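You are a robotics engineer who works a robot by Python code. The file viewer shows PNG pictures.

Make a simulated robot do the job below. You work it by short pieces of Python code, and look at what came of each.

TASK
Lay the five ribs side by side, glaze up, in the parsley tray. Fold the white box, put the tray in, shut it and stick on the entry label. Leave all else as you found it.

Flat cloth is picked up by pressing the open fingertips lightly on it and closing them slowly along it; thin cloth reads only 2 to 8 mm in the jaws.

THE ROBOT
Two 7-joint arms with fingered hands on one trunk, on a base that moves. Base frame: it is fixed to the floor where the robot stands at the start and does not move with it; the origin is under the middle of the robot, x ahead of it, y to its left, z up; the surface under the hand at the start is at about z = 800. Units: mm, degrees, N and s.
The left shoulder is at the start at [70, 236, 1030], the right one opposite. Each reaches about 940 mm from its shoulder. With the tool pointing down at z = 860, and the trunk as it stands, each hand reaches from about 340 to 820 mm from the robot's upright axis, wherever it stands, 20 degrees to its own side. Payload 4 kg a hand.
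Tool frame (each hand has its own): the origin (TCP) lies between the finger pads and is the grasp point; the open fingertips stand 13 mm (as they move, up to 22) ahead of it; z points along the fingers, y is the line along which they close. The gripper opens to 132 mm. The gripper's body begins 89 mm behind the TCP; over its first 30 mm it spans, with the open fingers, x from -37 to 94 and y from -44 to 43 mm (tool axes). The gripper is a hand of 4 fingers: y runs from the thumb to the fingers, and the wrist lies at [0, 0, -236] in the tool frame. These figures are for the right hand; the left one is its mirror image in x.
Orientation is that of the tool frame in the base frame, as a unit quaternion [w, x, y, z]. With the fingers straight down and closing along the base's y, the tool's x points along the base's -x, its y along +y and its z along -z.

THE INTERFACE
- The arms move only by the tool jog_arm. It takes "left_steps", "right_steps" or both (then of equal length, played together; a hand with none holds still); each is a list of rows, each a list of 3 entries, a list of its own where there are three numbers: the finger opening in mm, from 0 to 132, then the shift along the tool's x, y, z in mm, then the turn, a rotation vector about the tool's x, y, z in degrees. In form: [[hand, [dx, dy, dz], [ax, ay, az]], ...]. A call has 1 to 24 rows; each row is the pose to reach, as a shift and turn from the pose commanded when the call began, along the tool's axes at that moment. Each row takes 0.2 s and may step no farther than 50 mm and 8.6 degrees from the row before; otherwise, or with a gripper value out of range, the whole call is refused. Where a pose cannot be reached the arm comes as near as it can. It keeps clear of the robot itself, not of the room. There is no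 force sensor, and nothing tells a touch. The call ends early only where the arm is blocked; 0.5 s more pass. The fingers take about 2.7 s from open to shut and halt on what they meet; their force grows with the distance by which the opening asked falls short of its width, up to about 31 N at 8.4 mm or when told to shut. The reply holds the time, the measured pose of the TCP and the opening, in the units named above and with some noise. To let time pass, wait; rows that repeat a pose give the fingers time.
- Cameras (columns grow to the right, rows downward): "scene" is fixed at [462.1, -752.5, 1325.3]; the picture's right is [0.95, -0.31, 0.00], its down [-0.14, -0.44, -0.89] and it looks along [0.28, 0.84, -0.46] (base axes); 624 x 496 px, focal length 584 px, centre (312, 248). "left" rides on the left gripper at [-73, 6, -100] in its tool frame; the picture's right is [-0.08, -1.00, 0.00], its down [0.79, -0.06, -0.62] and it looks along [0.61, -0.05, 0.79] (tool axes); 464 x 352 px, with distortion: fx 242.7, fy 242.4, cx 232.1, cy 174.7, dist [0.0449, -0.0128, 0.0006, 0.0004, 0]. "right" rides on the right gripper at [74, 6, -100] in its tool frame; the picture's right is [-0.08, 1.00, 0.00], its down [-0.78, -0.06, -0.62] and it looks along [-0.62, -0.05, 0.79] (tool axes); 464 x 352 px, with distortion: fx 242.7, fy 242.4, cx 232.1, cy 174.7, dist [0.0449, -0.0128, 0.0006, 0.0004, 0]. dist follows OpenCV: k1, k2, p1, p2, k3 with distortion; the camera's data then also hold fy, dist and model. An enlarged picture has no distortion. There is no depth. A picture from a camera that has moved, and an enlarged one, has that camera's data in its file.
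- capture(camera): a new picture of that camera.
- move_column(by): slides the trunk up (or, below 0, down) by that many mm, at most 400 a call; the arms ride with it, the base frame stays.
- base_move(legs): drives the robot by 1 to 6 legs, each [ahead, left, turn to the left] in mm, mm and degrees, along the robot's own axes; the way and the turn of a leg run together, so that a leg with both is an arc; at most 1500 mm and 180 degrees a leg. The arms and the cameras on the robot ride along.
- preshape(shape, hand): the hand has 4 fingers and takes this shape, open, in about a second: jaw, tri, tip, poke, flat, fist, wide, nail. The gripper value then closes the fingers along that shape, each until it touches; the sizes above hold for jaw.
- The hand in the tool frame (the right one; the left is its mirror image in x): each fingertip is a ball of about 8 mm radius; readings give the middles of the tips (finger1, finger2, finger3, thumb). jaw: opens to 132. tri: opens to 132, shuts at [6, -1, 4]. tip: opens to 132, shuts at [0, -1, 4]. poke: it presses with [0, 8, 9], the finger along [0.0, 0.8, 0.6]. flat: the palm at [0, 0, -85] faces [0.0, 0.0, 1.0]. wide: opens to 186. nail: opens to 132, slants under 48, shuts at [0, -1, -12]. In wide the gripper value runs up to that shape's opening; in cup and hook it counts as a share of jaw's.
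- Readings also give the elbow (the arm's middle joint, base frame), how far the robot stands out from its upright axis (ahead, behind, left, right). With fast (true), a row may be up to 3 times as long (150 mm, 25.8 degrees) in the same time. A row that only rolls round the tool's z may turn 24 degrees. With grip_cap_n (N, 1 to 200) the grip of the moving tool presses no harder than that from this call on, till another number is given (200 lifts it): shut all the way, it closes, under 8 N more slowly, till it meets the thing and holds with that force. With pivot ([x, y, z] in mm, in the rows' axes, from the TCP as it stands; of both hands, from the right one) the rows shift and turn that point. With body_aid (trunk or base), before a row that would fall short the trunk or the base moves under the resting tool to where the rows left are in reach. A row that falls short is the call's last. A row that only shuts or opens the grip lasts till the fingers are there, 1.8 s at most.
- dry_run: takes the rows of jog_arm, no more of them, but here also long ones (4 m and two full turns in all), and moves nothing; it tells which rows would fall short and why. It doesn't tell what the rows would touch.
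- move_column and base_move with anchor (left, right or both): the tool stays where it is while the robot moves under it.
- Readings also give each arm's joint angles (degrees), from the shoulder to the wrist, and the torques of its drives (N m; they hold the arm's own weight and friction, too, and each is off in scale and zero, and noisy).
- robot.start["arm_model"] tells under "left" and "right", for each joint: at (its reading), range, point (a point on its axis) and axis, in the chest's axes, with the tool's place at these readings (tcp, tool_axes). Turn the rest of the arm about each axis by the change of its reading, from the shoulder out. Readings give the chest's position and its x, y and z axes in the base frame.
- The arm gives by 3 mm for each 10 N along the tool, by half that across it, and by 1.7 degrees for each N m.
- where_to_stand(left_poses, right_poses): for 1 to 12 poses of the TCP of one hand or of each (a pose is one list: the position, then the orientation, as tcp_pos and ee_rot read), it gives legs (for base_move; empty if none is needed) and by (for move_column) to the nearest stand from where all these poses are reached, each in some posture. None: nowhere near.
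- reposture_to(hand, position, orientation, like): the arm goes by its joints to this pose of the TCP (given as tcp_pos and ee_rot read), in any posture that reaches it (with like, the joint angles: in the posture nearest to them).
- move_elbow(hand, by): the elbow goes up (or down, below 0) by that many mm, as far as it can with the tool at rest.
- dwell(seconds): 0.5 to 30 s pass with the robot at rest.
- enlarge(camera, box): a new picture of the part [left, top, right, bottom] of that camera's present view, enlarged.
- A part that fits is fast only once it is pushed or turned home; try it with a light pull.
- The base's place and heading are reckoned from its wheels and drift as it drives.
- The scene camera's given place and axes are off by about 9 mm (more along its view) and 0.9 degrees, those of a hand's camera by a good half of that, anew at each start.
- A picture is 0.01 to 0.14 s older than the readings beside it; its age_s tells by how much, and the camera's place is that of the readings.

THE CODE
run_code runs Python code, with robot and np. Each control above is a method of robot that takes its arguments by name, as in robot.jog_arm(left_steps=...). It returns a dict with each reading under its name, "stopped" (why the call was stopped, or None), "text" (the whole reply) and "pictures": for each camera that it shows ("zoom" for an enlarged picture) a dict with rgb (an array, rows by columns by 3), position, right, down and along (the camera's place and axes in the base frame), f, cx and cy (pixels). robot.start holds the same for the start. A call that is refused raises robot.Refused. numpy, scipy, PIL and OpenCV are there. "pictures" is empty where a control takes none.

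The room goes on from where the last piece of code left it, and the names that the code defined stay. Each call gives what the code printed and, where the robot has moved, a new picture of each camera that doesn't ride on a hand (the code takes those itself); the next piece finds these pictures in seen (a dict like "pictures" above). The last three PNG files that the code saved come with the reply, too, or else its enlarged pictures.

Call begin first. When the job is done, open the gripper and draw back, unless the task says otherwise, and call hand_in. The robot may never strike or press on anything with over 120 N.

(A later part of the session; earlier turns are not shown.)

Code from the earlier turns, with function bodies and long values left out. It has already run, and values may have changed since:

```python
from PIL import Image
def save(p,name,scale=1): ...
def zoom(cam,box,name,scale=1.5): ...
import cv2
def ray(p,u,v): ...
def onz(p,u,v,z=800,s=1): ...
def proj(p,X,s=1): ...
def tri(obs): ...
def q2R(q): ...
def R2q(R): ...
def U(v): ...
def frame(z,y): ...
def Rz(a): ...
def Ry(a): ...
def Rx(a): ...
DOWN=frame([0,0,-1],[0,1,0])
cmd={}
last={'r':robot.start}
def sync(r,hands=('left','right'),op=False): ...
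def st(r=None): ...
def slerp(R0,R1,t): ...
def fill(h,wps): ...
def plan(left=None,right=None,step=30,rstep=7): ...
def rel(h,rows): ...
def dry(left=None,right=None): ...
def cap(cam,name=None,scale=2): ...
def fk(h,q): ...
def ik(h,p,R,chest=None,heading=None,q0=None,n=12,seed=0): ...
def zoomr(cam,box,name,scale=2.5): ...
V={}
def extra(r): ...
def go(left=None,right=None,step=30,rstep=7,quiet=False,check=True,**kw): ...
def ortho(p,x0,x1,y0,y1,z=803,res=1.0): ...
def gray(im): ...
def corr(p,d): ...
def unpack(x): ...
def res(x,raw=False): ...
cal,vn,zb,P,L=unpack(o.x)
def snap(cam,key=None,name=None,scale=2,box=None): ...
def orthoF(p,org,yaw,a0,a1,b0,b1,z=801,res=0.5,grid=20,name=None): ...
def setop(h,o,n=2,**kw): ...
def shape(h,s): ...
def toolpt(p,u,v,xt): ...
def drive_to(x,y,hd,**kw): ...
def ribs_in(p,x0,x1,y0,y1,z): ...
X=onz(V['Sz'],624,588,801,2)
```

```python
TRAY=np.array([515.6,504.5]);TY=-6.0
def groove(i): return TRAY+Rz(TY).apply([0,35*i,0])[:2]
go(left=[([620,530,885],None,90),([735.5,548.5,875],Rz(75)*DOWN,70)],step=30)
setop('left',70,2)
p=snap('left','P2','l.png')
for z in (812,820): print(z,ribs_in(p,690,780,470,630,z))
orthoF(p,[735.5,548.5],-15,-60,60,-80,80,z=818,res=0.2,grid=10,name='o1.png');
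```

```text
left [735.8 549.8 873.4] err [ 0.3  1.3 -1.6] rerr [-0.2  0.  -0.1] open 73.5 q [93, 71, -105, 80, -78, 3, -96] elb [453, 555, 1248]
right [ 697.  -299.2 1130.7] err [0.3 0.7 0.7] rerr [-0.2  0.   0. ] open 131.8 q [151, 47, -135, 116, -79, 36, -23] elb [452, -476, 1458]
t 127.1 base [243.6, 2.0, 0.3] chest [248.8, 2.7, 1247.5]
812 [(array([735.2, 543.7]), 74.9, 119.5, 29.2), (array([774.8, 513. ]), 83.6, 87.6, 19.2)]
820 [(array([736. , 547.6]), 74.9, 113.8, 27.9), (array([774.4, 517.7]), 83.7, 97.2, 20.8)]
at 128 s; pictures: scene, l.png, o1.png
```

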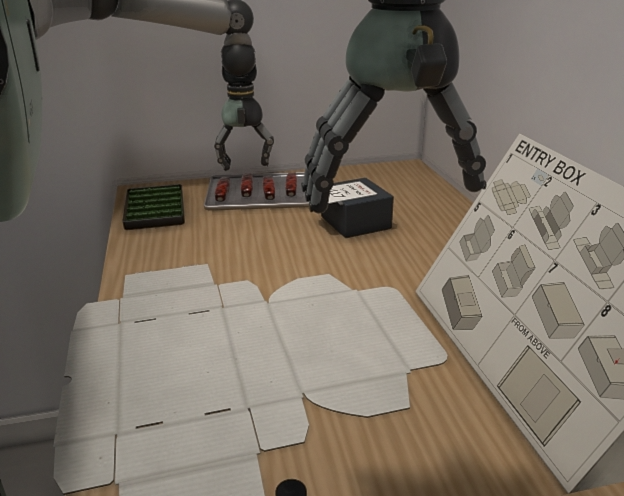

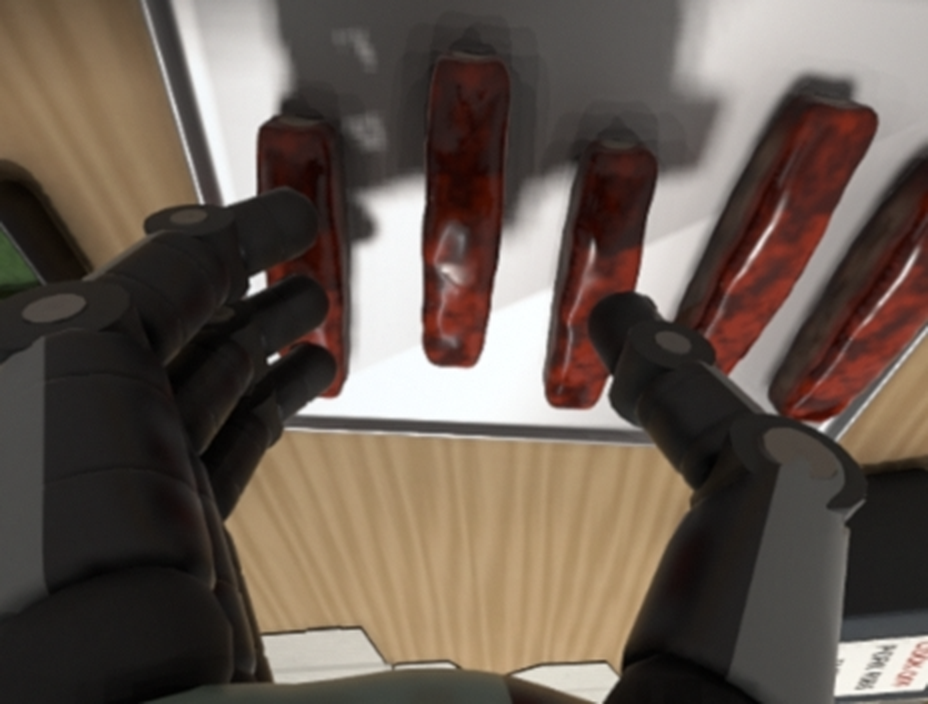

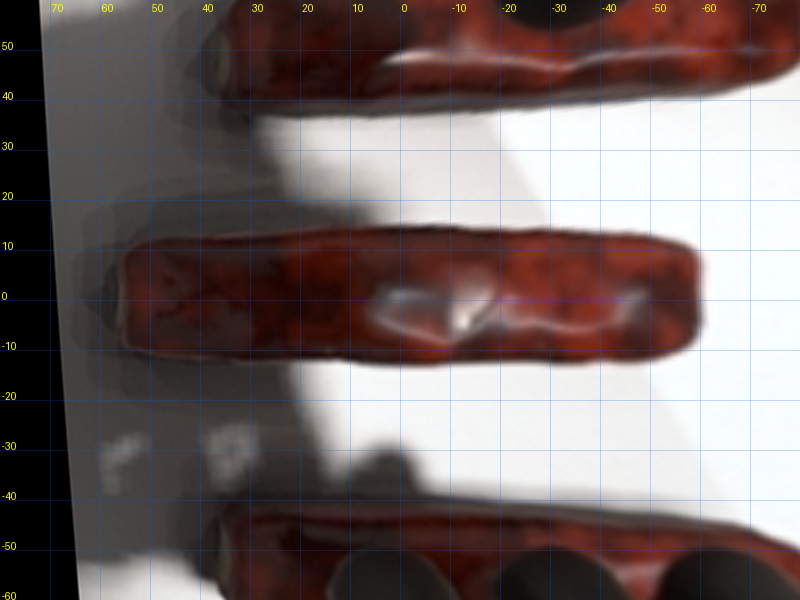

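```python
def meas(h): r=last['r']; return np.array(r[h+'_tcp_pos']),q2R(r[h+'_ee_rot'])
def err(h): return meas(h)[0]-cmd[h][0]
Rg=Rz(75)*DOWN
setop('left',34,3)
go(left=[([736.5,548.3,842],Rg)],step=15,quiet=True); e=err('left'); print(e)
go(left=[(np.array([736.3,548.3,819.5])-e,Rg)],step=8)
snap('left',None,'l0.png')
r=setop('left',15,3,grip_cap_n=8); print(r['left_opening'],r['left_fingertips'])
GP=meas('left')[0]
go(left=[(cmd['left'][0]+[0,0,50],Rg)],step=10); print(last['r']['left_fingertips'])
snap('left','P3','l.png'); snap('scene',box=[195,120,305,210],name='z1.png');
```

```text
[-1.6 -2.  -1.8]
left [736.4 549.4 820.2] err [-1.5 -0.9 -1.1] rerr [-0.1 -0.1  0. ] open 34.3 q [86, 69, -106, 77, -70, 3, -96] elb [466, 550, 1229]
right [ 698.  -298.2 1130.8] err [1.3 1.7 0.8] rerr [-0.2 -0.1 -0. ] open 131.8 q [151, 47, -135, 116, -78, 36, -23] elb [452, -476, 1458]
t 132.0 base [243.6, 2.1, 0.3] chest [248.5, 1.3, 1248.3]
23.6 [[-22.6, 20.6, 4.4], [-0.2, 19.6, 4.7], [23.6, 20.2, 4.8], [0.3, -19.6, 3.2]]
left [737.6 551.7 869.7] err [-0.3  1.4 -1.6] rerr [-0.1 -0.1  0. ] open 23.3 q [91, 71, -104, 79, -78, 3, -96] elb [456, 552, 1245]
right [ 697.9 -298.2 1130.9] err [1.2 1.7 0.9] rerr [-0.2 -0.1 -0. ] open 131.8 q [151, 47, -135, 116, -79, 36, -23] elb [452, -476, 1458]
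t 134.8 base [243.6, 2.0, 0.3] chest [248.3, 1.3, 1248.3]
[[-22.6, 20.6, 4.4], [-0.2, 19.6, 4.7], [23.6, 20.2, 4.8], [0.3, -19.6, 3.2]]
at 135 s; pictures: scene, l0.png, l.png, z1.png
```

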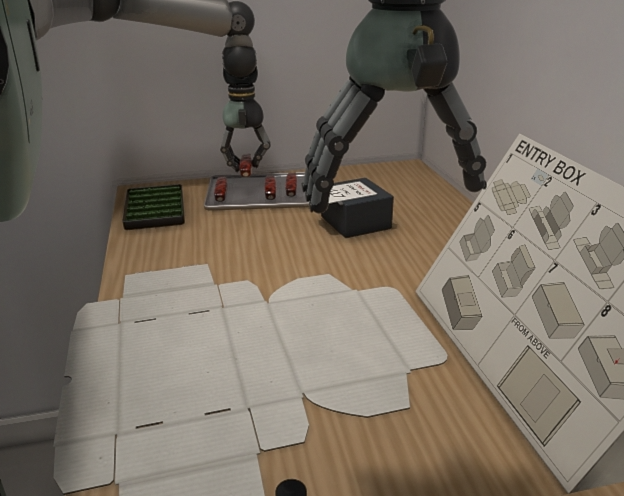

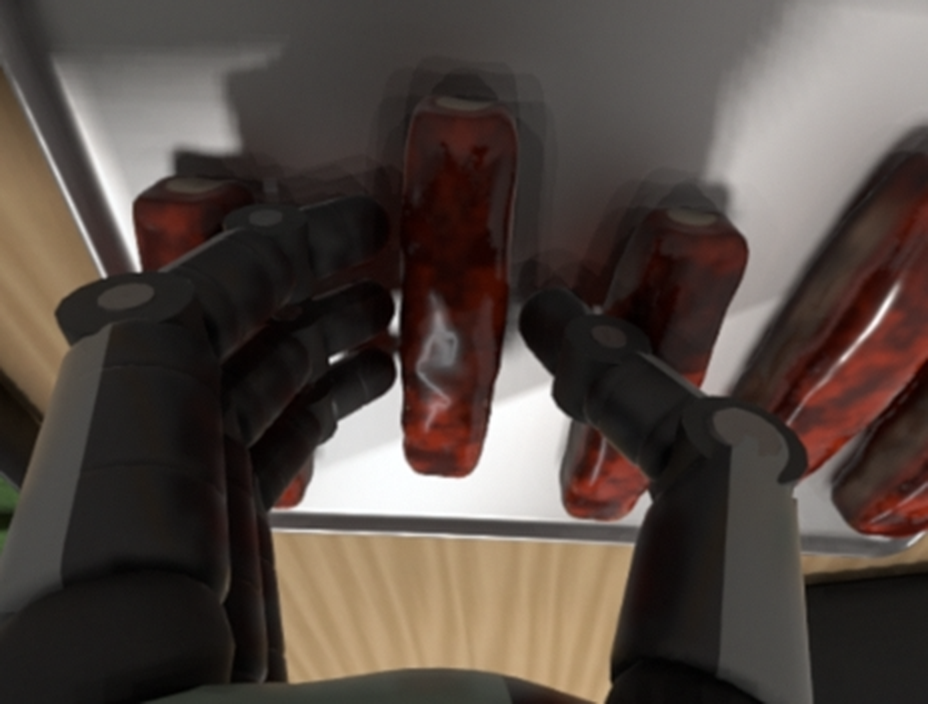

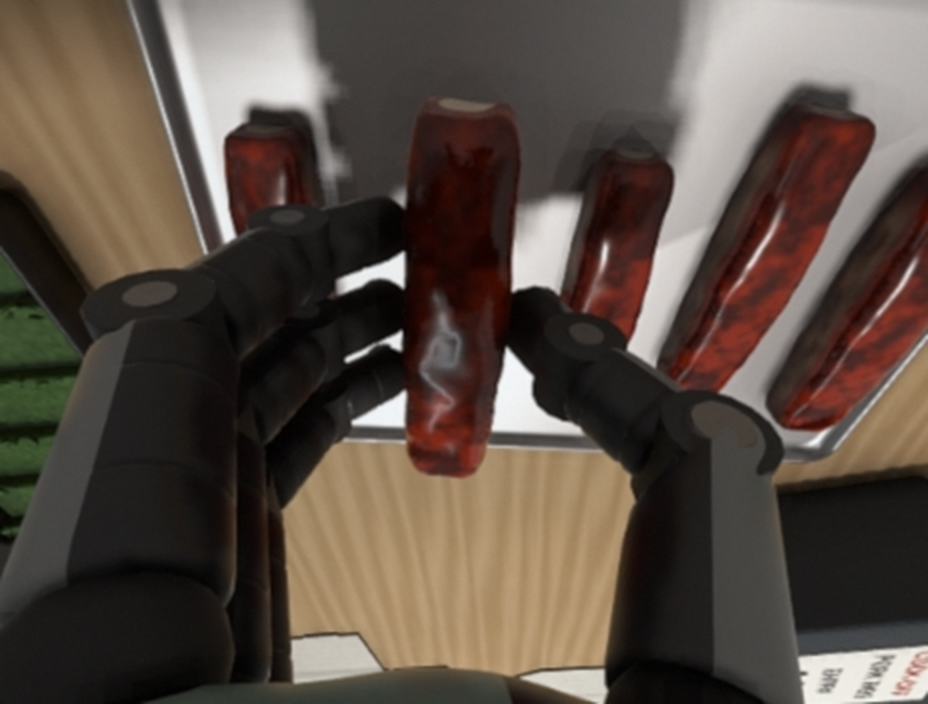

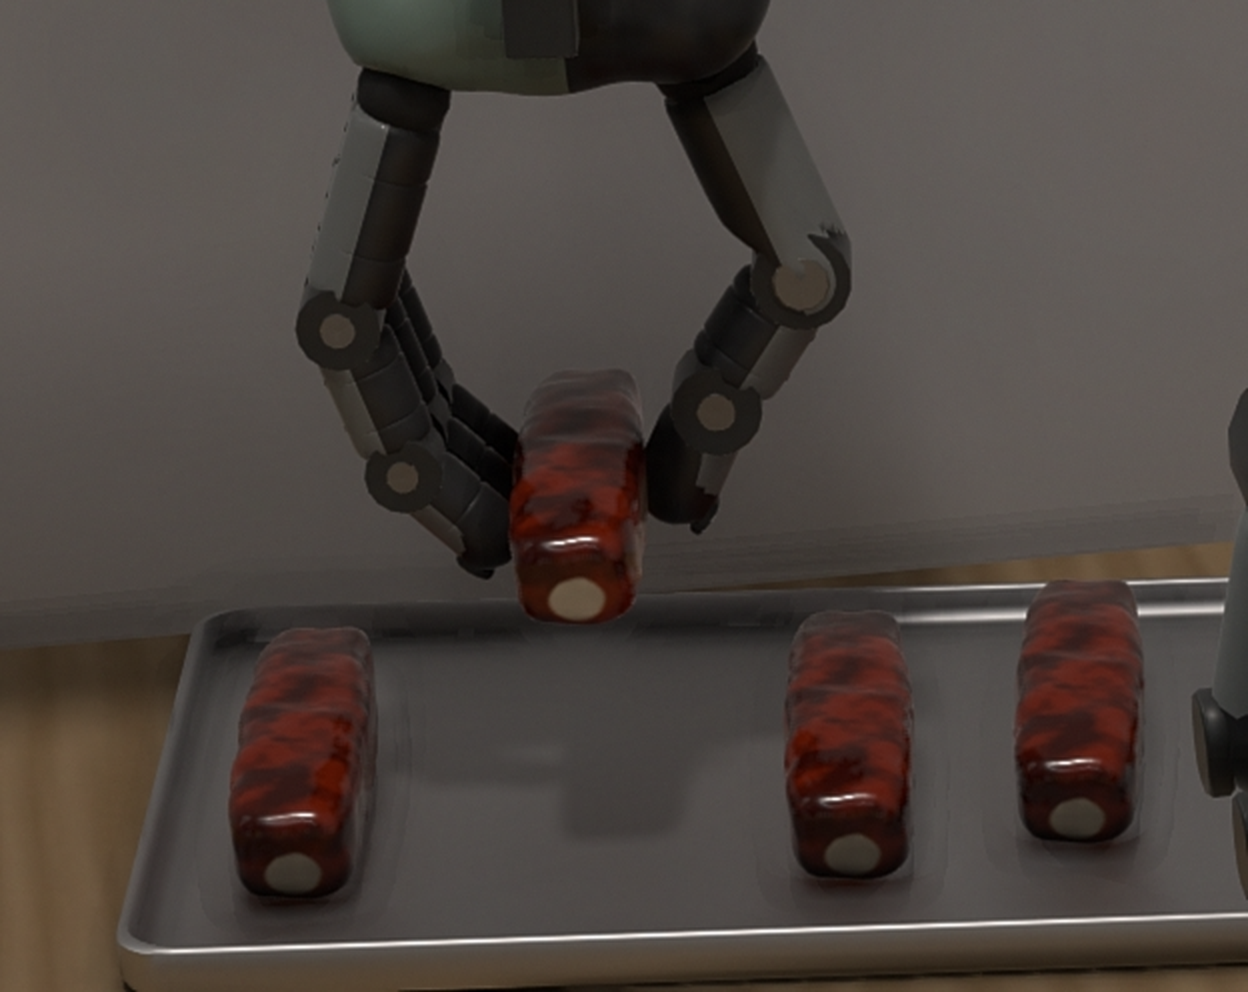

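```python
Rp=Rz(174)*DOWN; g=groove(0)
go(left=[([620,520,875],Rz(140)*DOWN),([g[0],g[1],865],Rp)],step=25,rstep=8.5,quiet=True)
go(left=[([g[0],g[1],848],Rp)],step=10,quiet=True); e=err('left'); print(e)
go(left=[(np.array([g[0]-0.7,g[1],834])-e,Rp)],step=5)
snap('left','P4','l.png'); snap('scene',box=[110,165,200,235],name='z1.png');
```

```text
[-1.1 -0.1  0. ]
left [514.7 505.6 833.7] err [-1.3  1.  -0.3] rerr [-0.2  0.  -0.1] open 23.2 q [80, 104, -102, 123, -70, -10, 11] elb [262, 578, 1243]
right [ 697.6 -298.2 1131. ] err [0.9 1.7 1. ] rerr [-0.2 -0.1 -0. ] open 131.8 q [151, 47, -135, 116, -79, 36, -23] elb [456, -472, 1456]
t 139.8 base [243.6, 2.1, 0.3] chest [246.9, 1.5, 1243.9]
at 140 s; pictures: scene, l.png, z1.png
```

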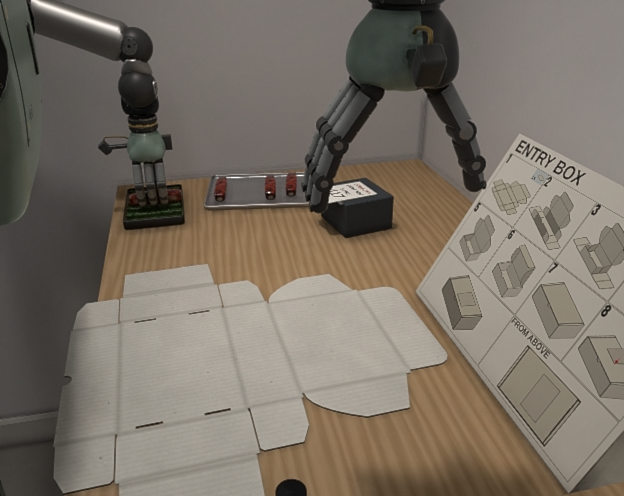

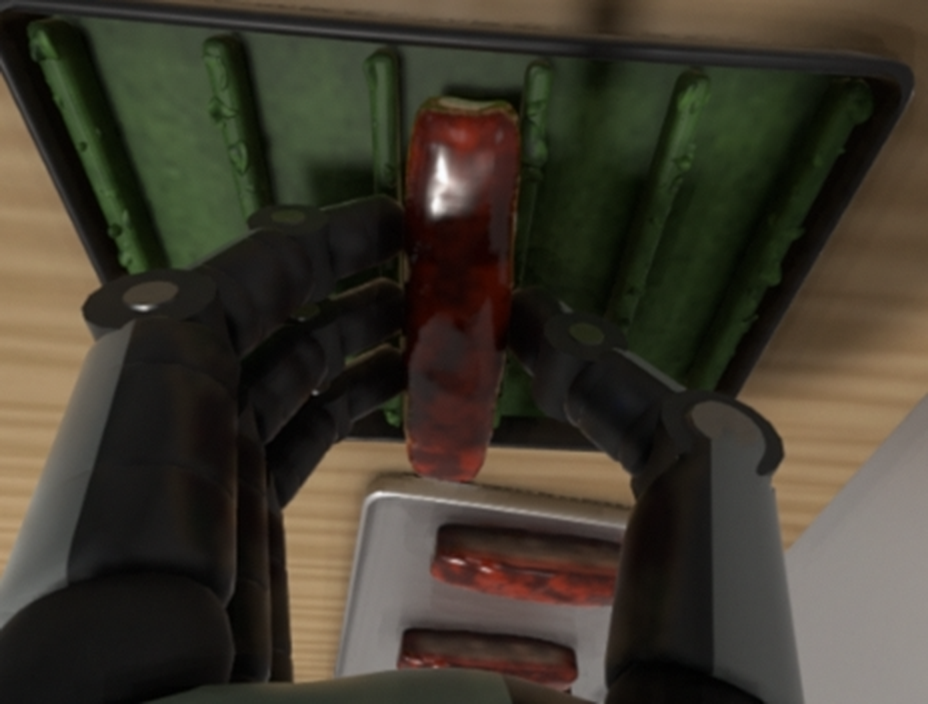

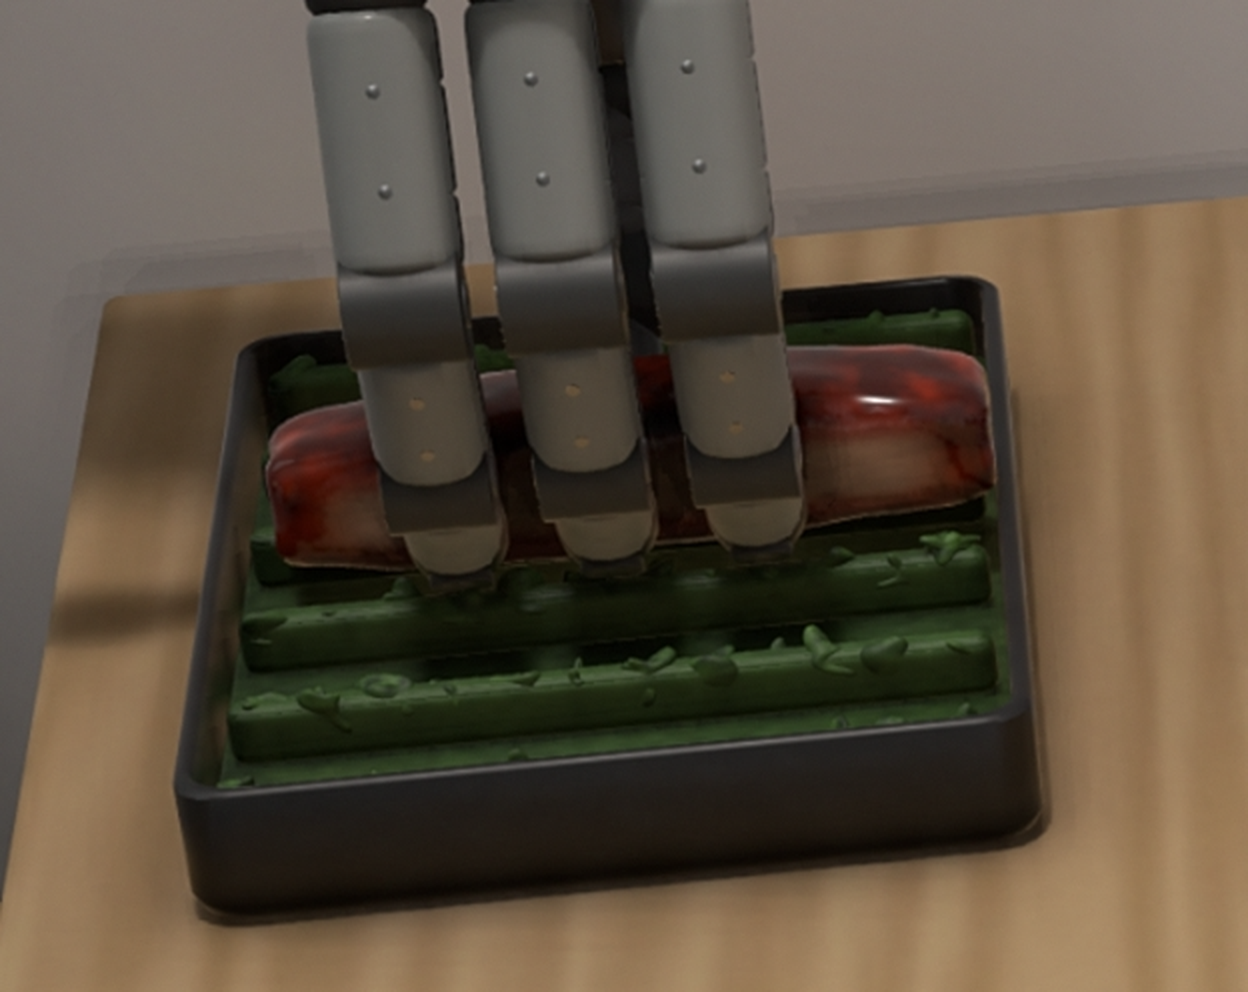

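```python
go(left=[(cmd['left'][0]+[-0.5,0,-4],Rp)],step=2); print(last['r']['left_fingertips'])
snap('scene',box=[110,165,200,235],name='z0.png')
setop('left',33,3)
go(left=[(cmd['left'][0]+[0,0,15],Rp),(cmd['left'][0]+[0,0,45],Rp,50)],step=10)
snap('left','P5','l.png'); snap('scene',box=[110,165,200,235],name='z1.png');
```

```text
left [513.8 503.9 832.7] err [-1.7 -0.7  2.7] rerr [-0.3  0.  -0.1] open 23.2 q [80, 104, -102, 123, -70, -10, 11] elb [260, 581, 1246]
right [ 697.6 -299.4 1130.9] err [0.9 0.5 0.9] rerr [-0.1 -0.1 -0. ] open 131.8 q [151, 47, -135, 116, -79, 36, -23] elb [456, -472, 1456]
t 140.5 base [243.6, 2.1, 0.3] chest [247.0, 0.8, 1243.4]
[[-23.6, 19.9, 5.0], [-0.2, 19.6, 4.7], [23.6, 20.2, 4.8], [0.3, -19.6, 3.2]]
left [514.3 505.1 873.6] err [-1.2  0.5 -1.4] rerr [-0.2  0.  -0.1] open 48.9 q [83, 106, -98, 126, -77, -7, 13] elb [250, 576, 1253]
right [ 697.8 -298.9 1130.5] err [1.1 1.  0.5] rerr [-0.2  0.   0. ] open 131.8 q [151, 47, -135, 116, -78, 35, -23] elb [460, -474, 1461]
t 143.7 base [243.6, 2.1, 0.3] chest [246.5, 2.3, 1250.8]
at 144 s; pictures: scene, z0.png, l.png, z1.png
```

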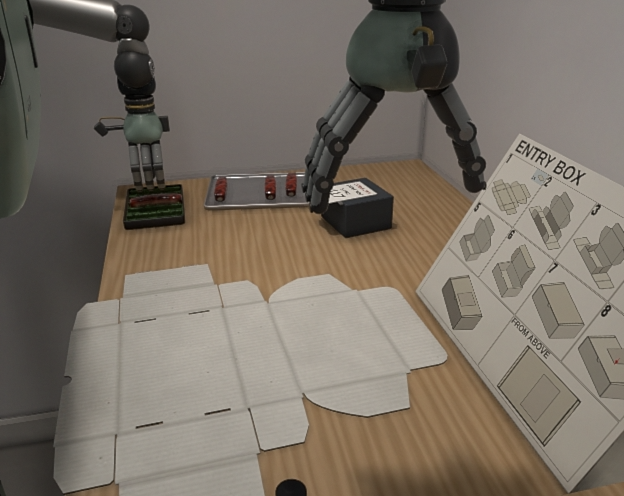

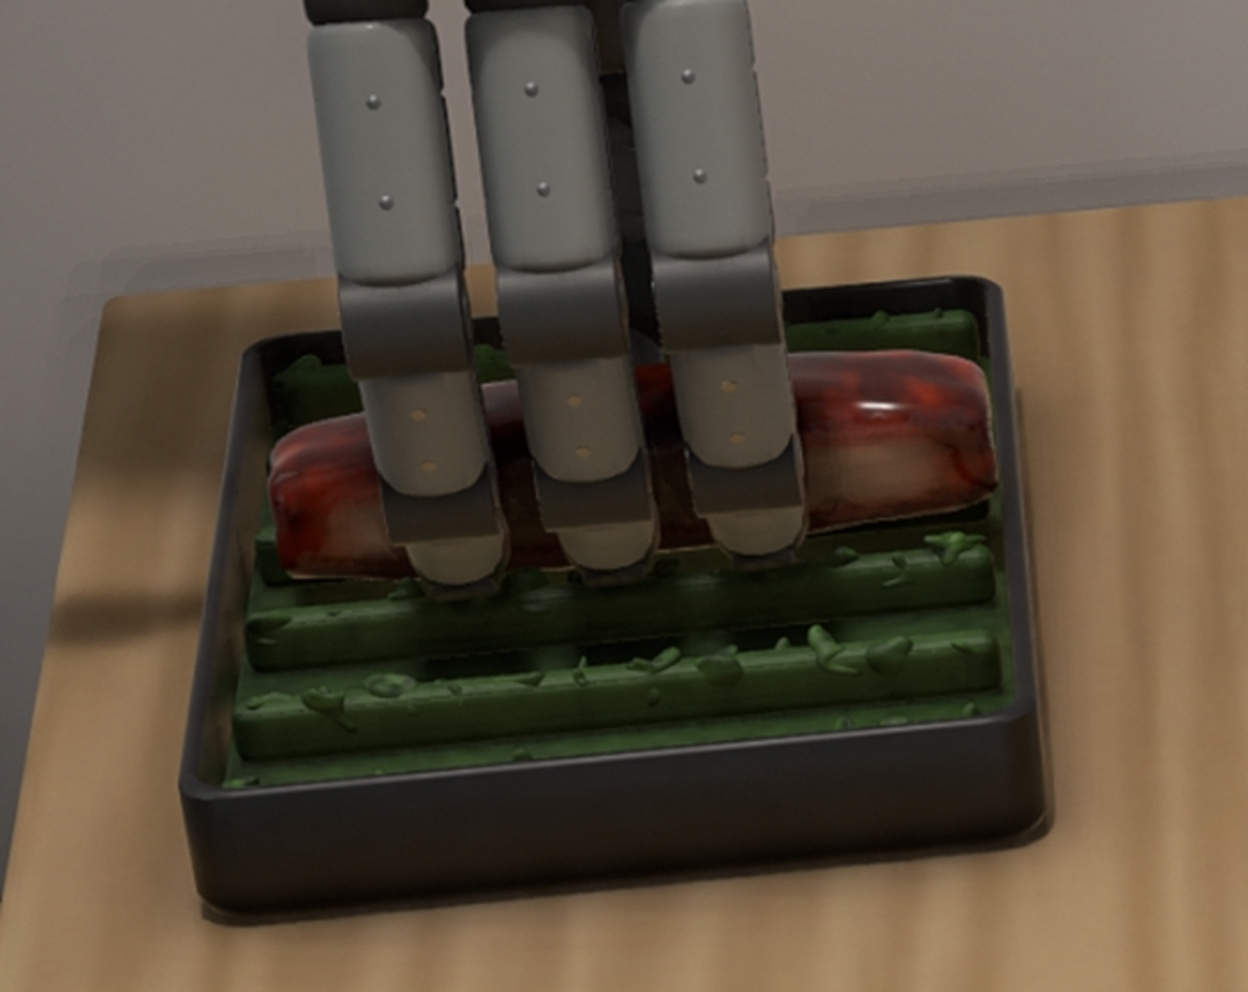

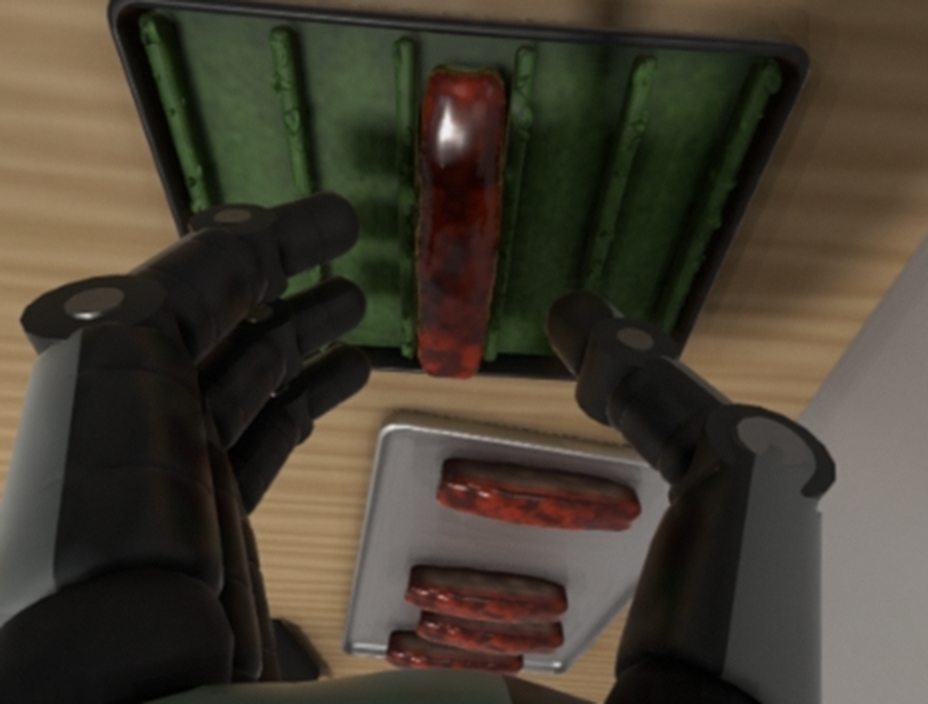

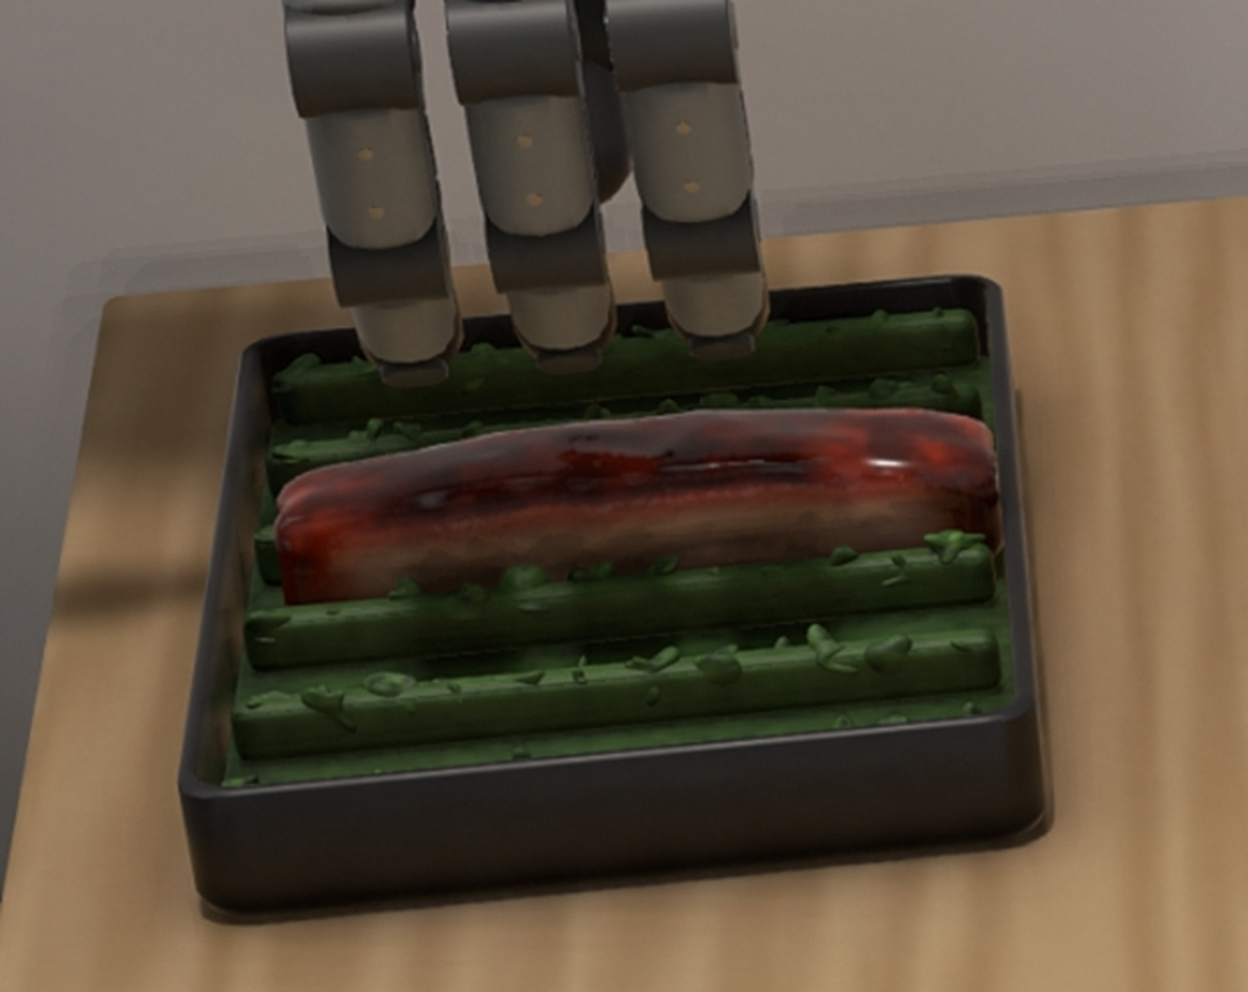

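```python
orthoF(V['P5'],TRAY,-6,-80,80,-110,110,z=822,res=0.2,grid=10,name='o1.png')
orthoF(V['P4'],TRAY,-6,-80,80,-110,110,z=822,res=0.2,grid=10,name='o2.png')
print(V['P5']['position'],V['P4']['position'])
```

```text
[439.112 514.806 980.002] [440.102 513.91  939.995]
at 144 s; pictures: o1.png, o2.png
```

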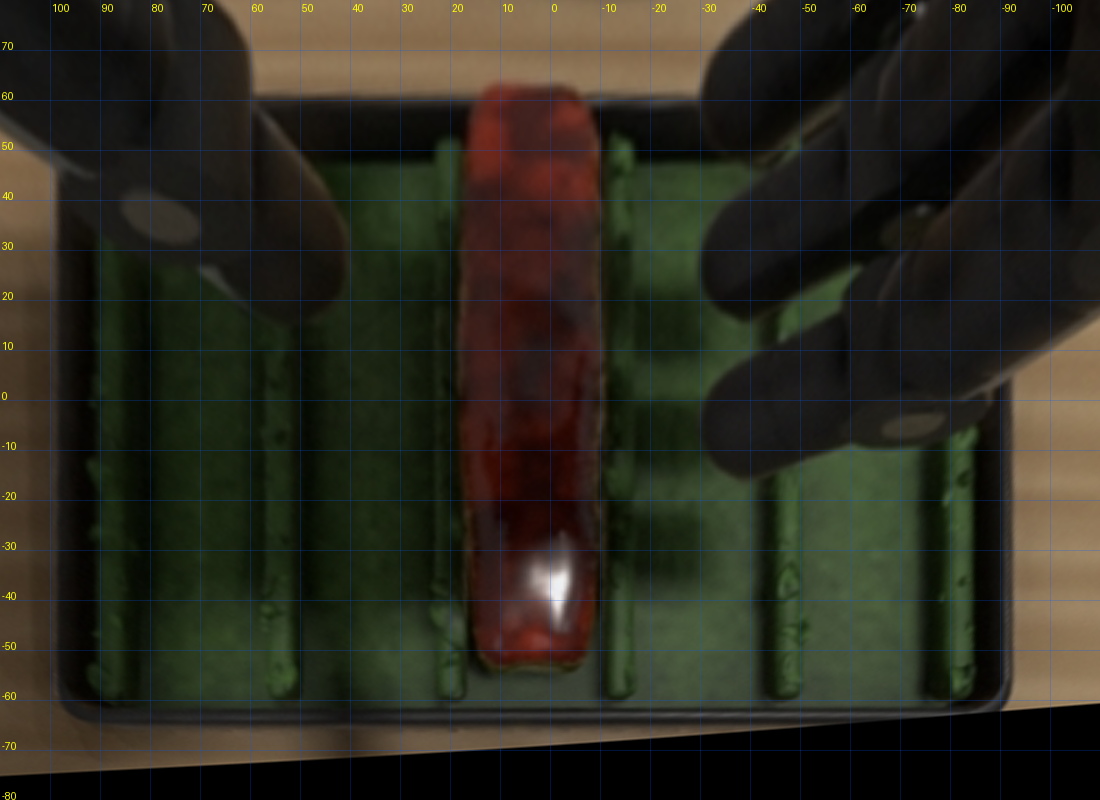

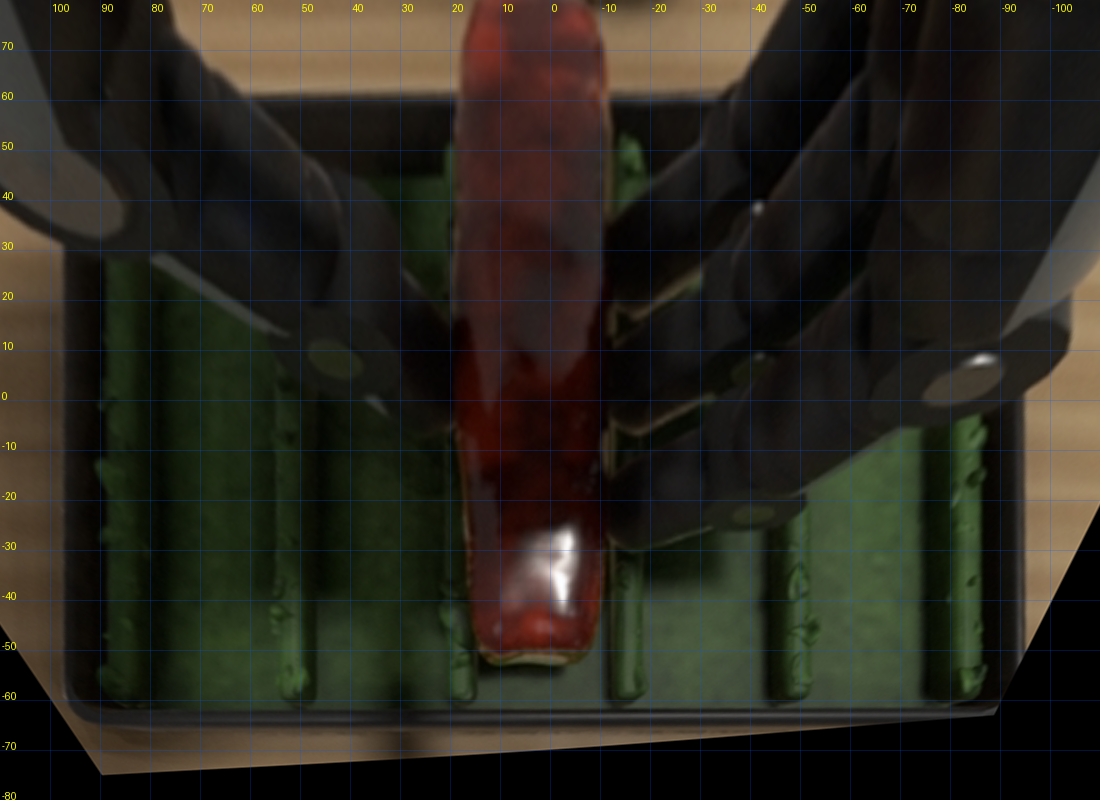

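```python
TRAY=TRAY+Rz(-6).apply([-1.0,1.2,0])[:2]
shape('left','tip')
def hover_rib(c,ang):
    R=Rz(90+ang)*DOWN
    go(left=[([c[0],c[1],875],R,126)],step=30,rstep=8.5,quiet=True)
    p=snap('left','H','l.png')
    orthoF(p,c,ang-90,-50,50,-80,80,z=812,res=0.2,grid=10,name='o1.png')
    print(Rz(90-ang).apply(p['position']-[c[0],c[1],0]))
    print(ribs_in(p,c[0]-45,c[0]+45,c[1]-80,c[1]+80,812))
hover_rib([674.5,543],72); print(last['r']['left_fingertips'])
```

```text
[-74.58    1.589 978.595]
[(array([671.9, 544.8]), 74.9, 118.8, 47.1)]
[[-22.9, 103.7, -11.5], [0.3, 70.4, 4.7], [22.7, 101.4, -9.6], [0.0, -73.1, 4.4]]
at 146 s; pictures: scene, l.png, o1.png
```

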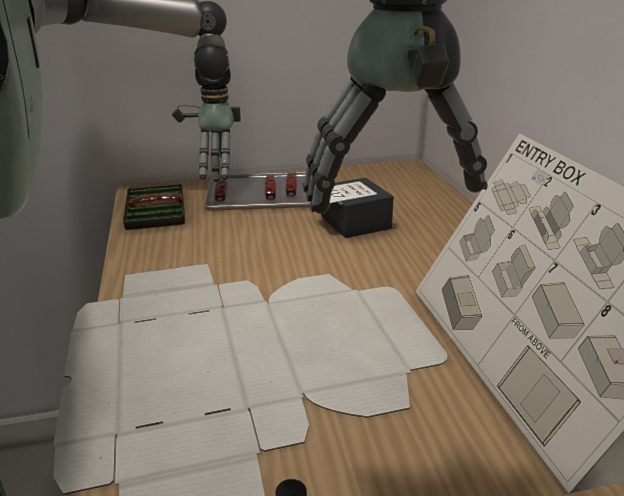

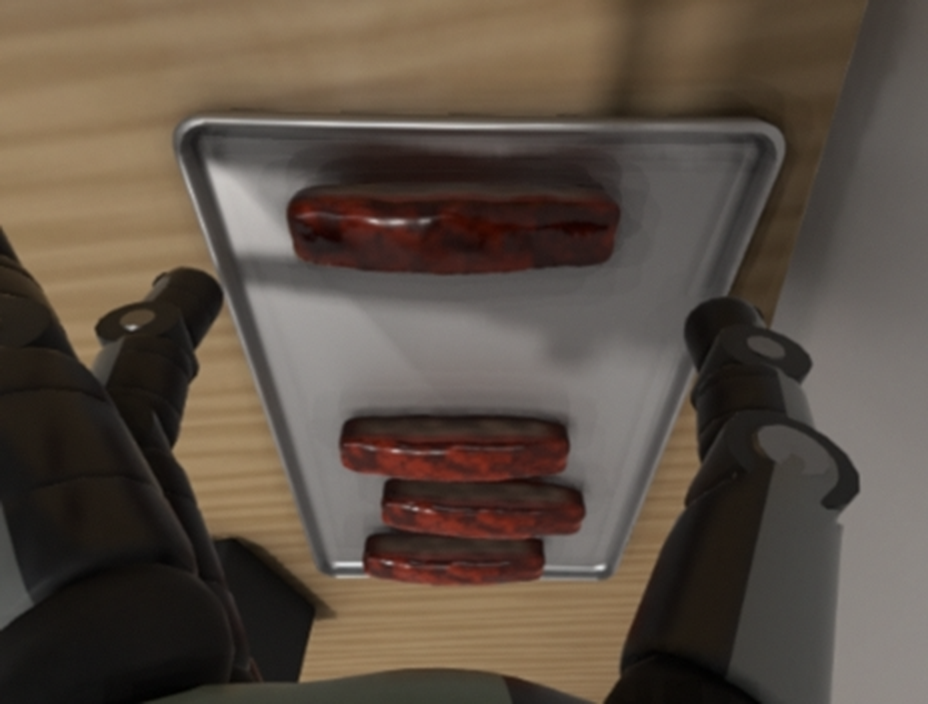

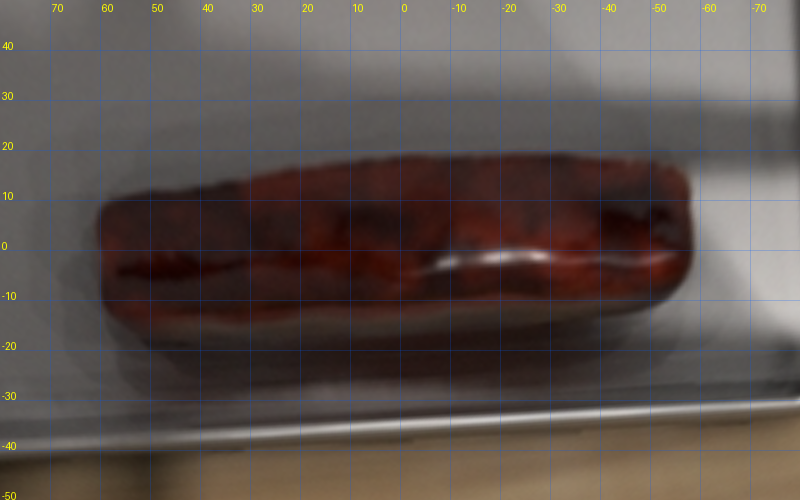

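```python
RIB={}
tiles=[]
for i,(c,ang) in {1:([674.5,543],73),3:([780.5,514.5],78),4:([837.5,516],72),5:([886,486.5],75)}.items():
    go(left=[([c[0],c[1],885],Rz(ang)*DOWN,126)],step=30,rstep=8.5,quiet=True)
    p=snap('left','H%d'%i)
    tiles.append(np.array(orthoF(p,c,ang-90,-30,30,-80,80,z=819,res=0.15,grid=5)))
    print(i,c,ang,Rz(90-ang).apply(p['position']-[c[0],c[1],0]),ribs_in(p,c[0]-35,c[0]+35,c[1]-70,c[1]+70,819))
Image.fromarray(np.vstack(tiles)).save('o1.png')
```

```text
1 [674.5, 543] 73 [ -1.977  76.399 989.116] [(array([672.7, 542. ]), 75.6, 113.8, 27.5)]
3 [780.5, 514.5] 78 [ -2.899  75.492 989.294] [(array([783.2, 512.2]), 74.9, 114.8, 27.9)]
4 [837.5, 516] 72 [ -1.653  76.475 988.593] [(array([836.1, 515.3]), 71.9, 114.0, 27.5)]
5 [886, 486.5] 75 [  0.99   75.815 988.48 ] [(array([885.7, 485. ]), 74.9, 114.0, 27.6)]
at 154 s; pictures: scene, o1.png
```

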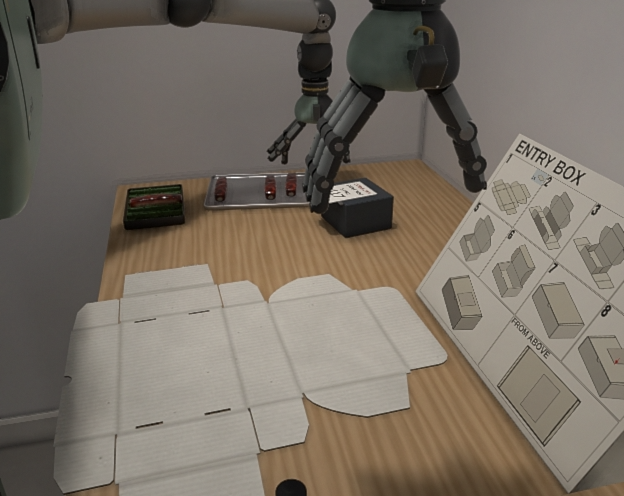

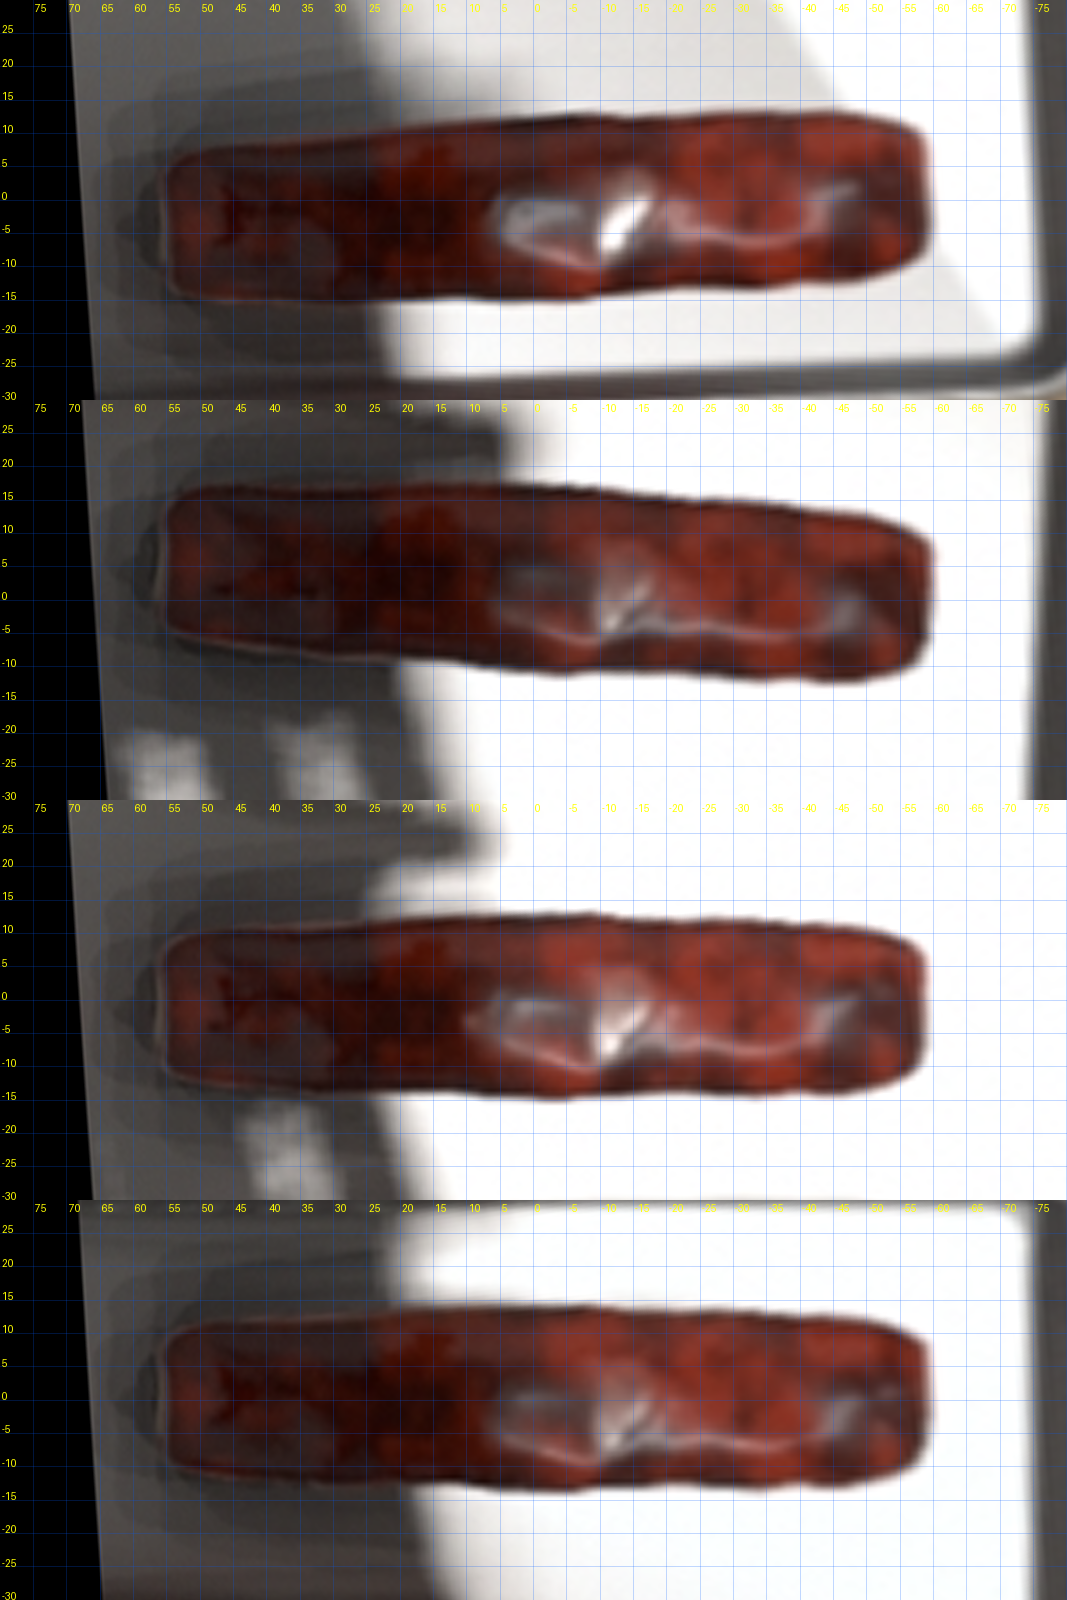

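```python
RIB={1:([672.9,542.6],75.6),3:([783.4,513.0],74.9),4:([836.3,516],71.9),5:([885.9,485.7],74.9)}
def pick_end(i):
    c,ang=RIB[i]; R=Rz(90+ang)*DOWN; c=np.array(c)+R.apply([0,1.0,0])[:2]
    go(left=[([c[0],c[1],870],R,126)],step=30,rstep=8.5,quiet=True)
    go(left=[([c[0],c[1],840],R)],step=12,quiet=True); e=err('left')
    go(left=[(np.r_[c,818.5]-e,R)],step=8,quiet=True); print('at',meas('left')[0]-np.r_[c,818.5])
    r=setop('left',98,3,grip_cap_n=8); print(r['left_opening'],r['left_fingertips'])
    go(left=[(cmd['left'][0]+[0,0,48],R)],step=8,quiet=True); print(last['r']['left_opening'],last['r']['left_fingertips'])
    snap('left','G','l.png'); u=proj(V['S0'],[c[0],c[1],850])[0]; snap('scene',box=[u[0]-45,u[1]-40,u[0]+45,u[1]+35],name='z1.png',scale=1.5)
pick_end(1)
```

```text
at [ 0.849 -1.031  1.   ]
107.3 [[-22.5, 88.1, -0.9], [0.0, 59.6, 4.9], [23.4, 88.9, -1.1], [0.1, -65.6, 4.3]]
110.7 [[-23.4, 78.6, 4.2], [0.0, 59.6, 4.9], [22.9, 78.2, 2.6], [0.1, -65.6, 4.3]]
at 162 s; pictures: scene, l.png, z1.png
```

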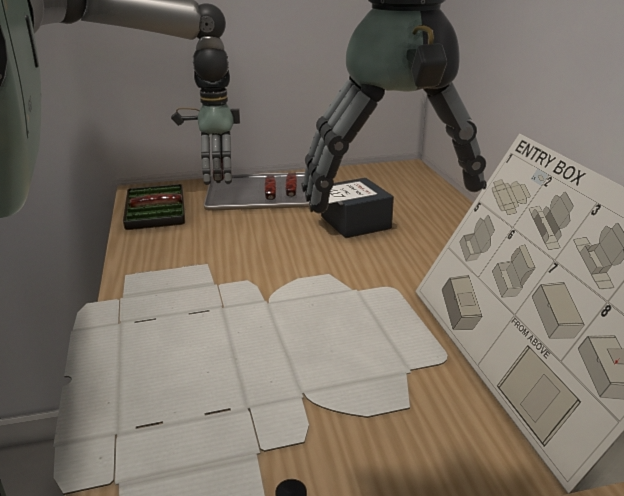

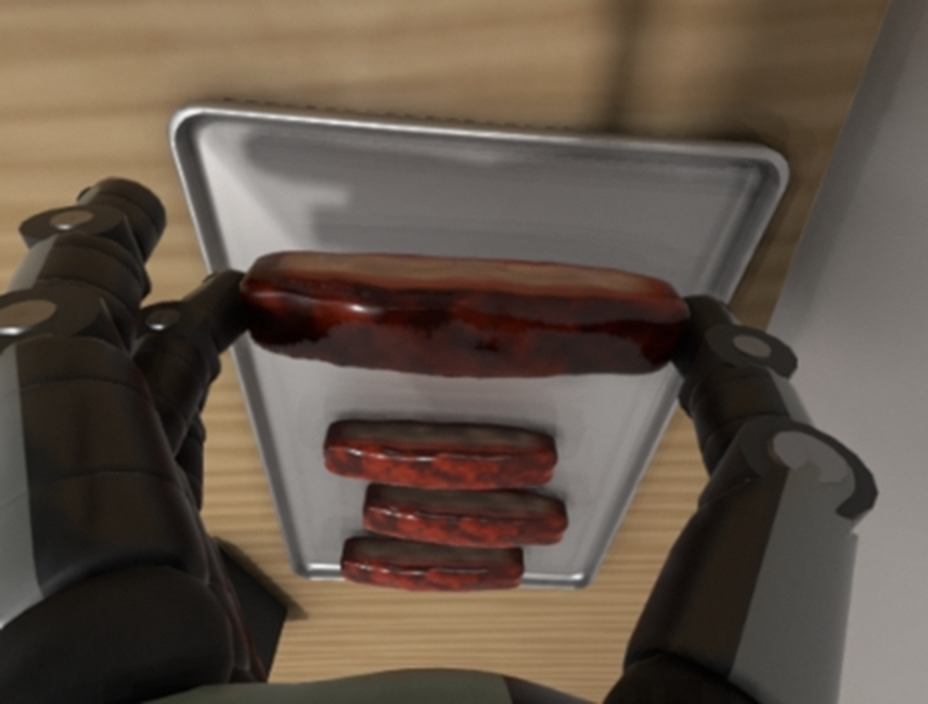

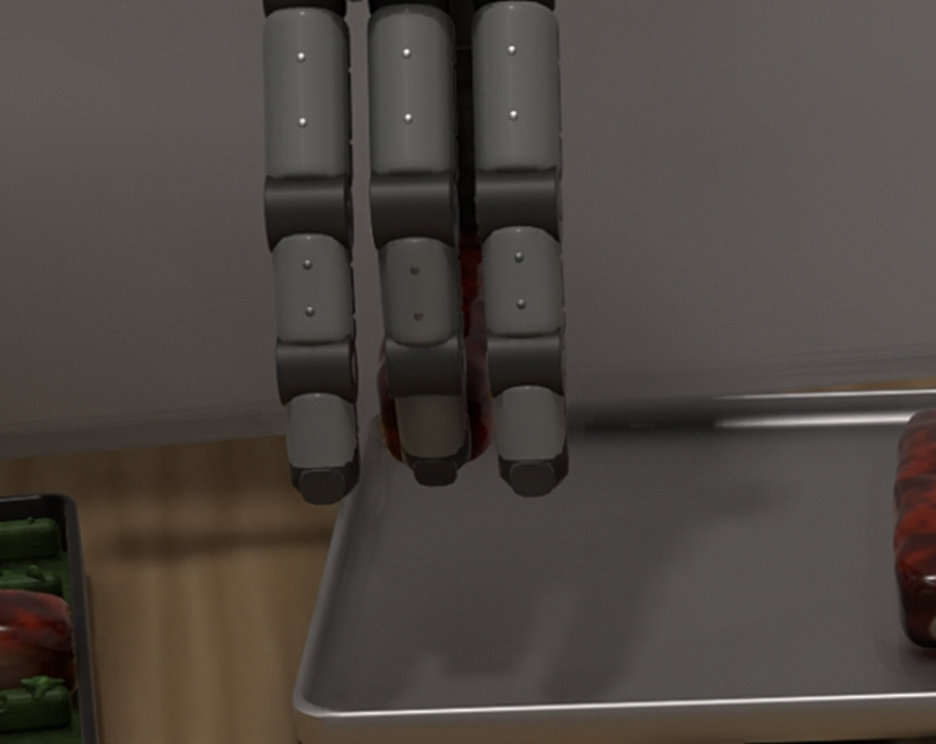

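```python
def over_groove(j,z=840):
    R=Rz(90+TY)*DOWN; ft=np.array(last['r']['left_fingertips']); yc=(ft[1,1]+ft[3,1])/2
    g=groove(j)-R.apply([0,yc,0])[:2]
    go(left=[([620,g[1],870],Rz(110)*DOWN),([g[0],g[1],868],R)],step=25,rstep=8,quiet=True)
    go(left=[([g[0],g[1],852],R)],step=8,quiet=True); e=err('left')
    go(left=[(np.r_[g,z]-e,R)],step=5,quiet=True); print('at',meas('left')[0]-np.r_[g,z],last['r']['left_fingertips'])
    snap('left','G2','l.png'); snap('scene',box=[110,165,200,235],name='z1.png',scale=1.7)
over_groove(1)
```

```text
at [ 1.794 -2.32   0.1  ] [[-23.4, 78.6, 4.2], [-0.3, 59.0, 4.8], [22.9, 78.2, 2.6], [0.1, -65.6, 4.3]]
at 167 s; pictures: scene, l.png, z1.png
```

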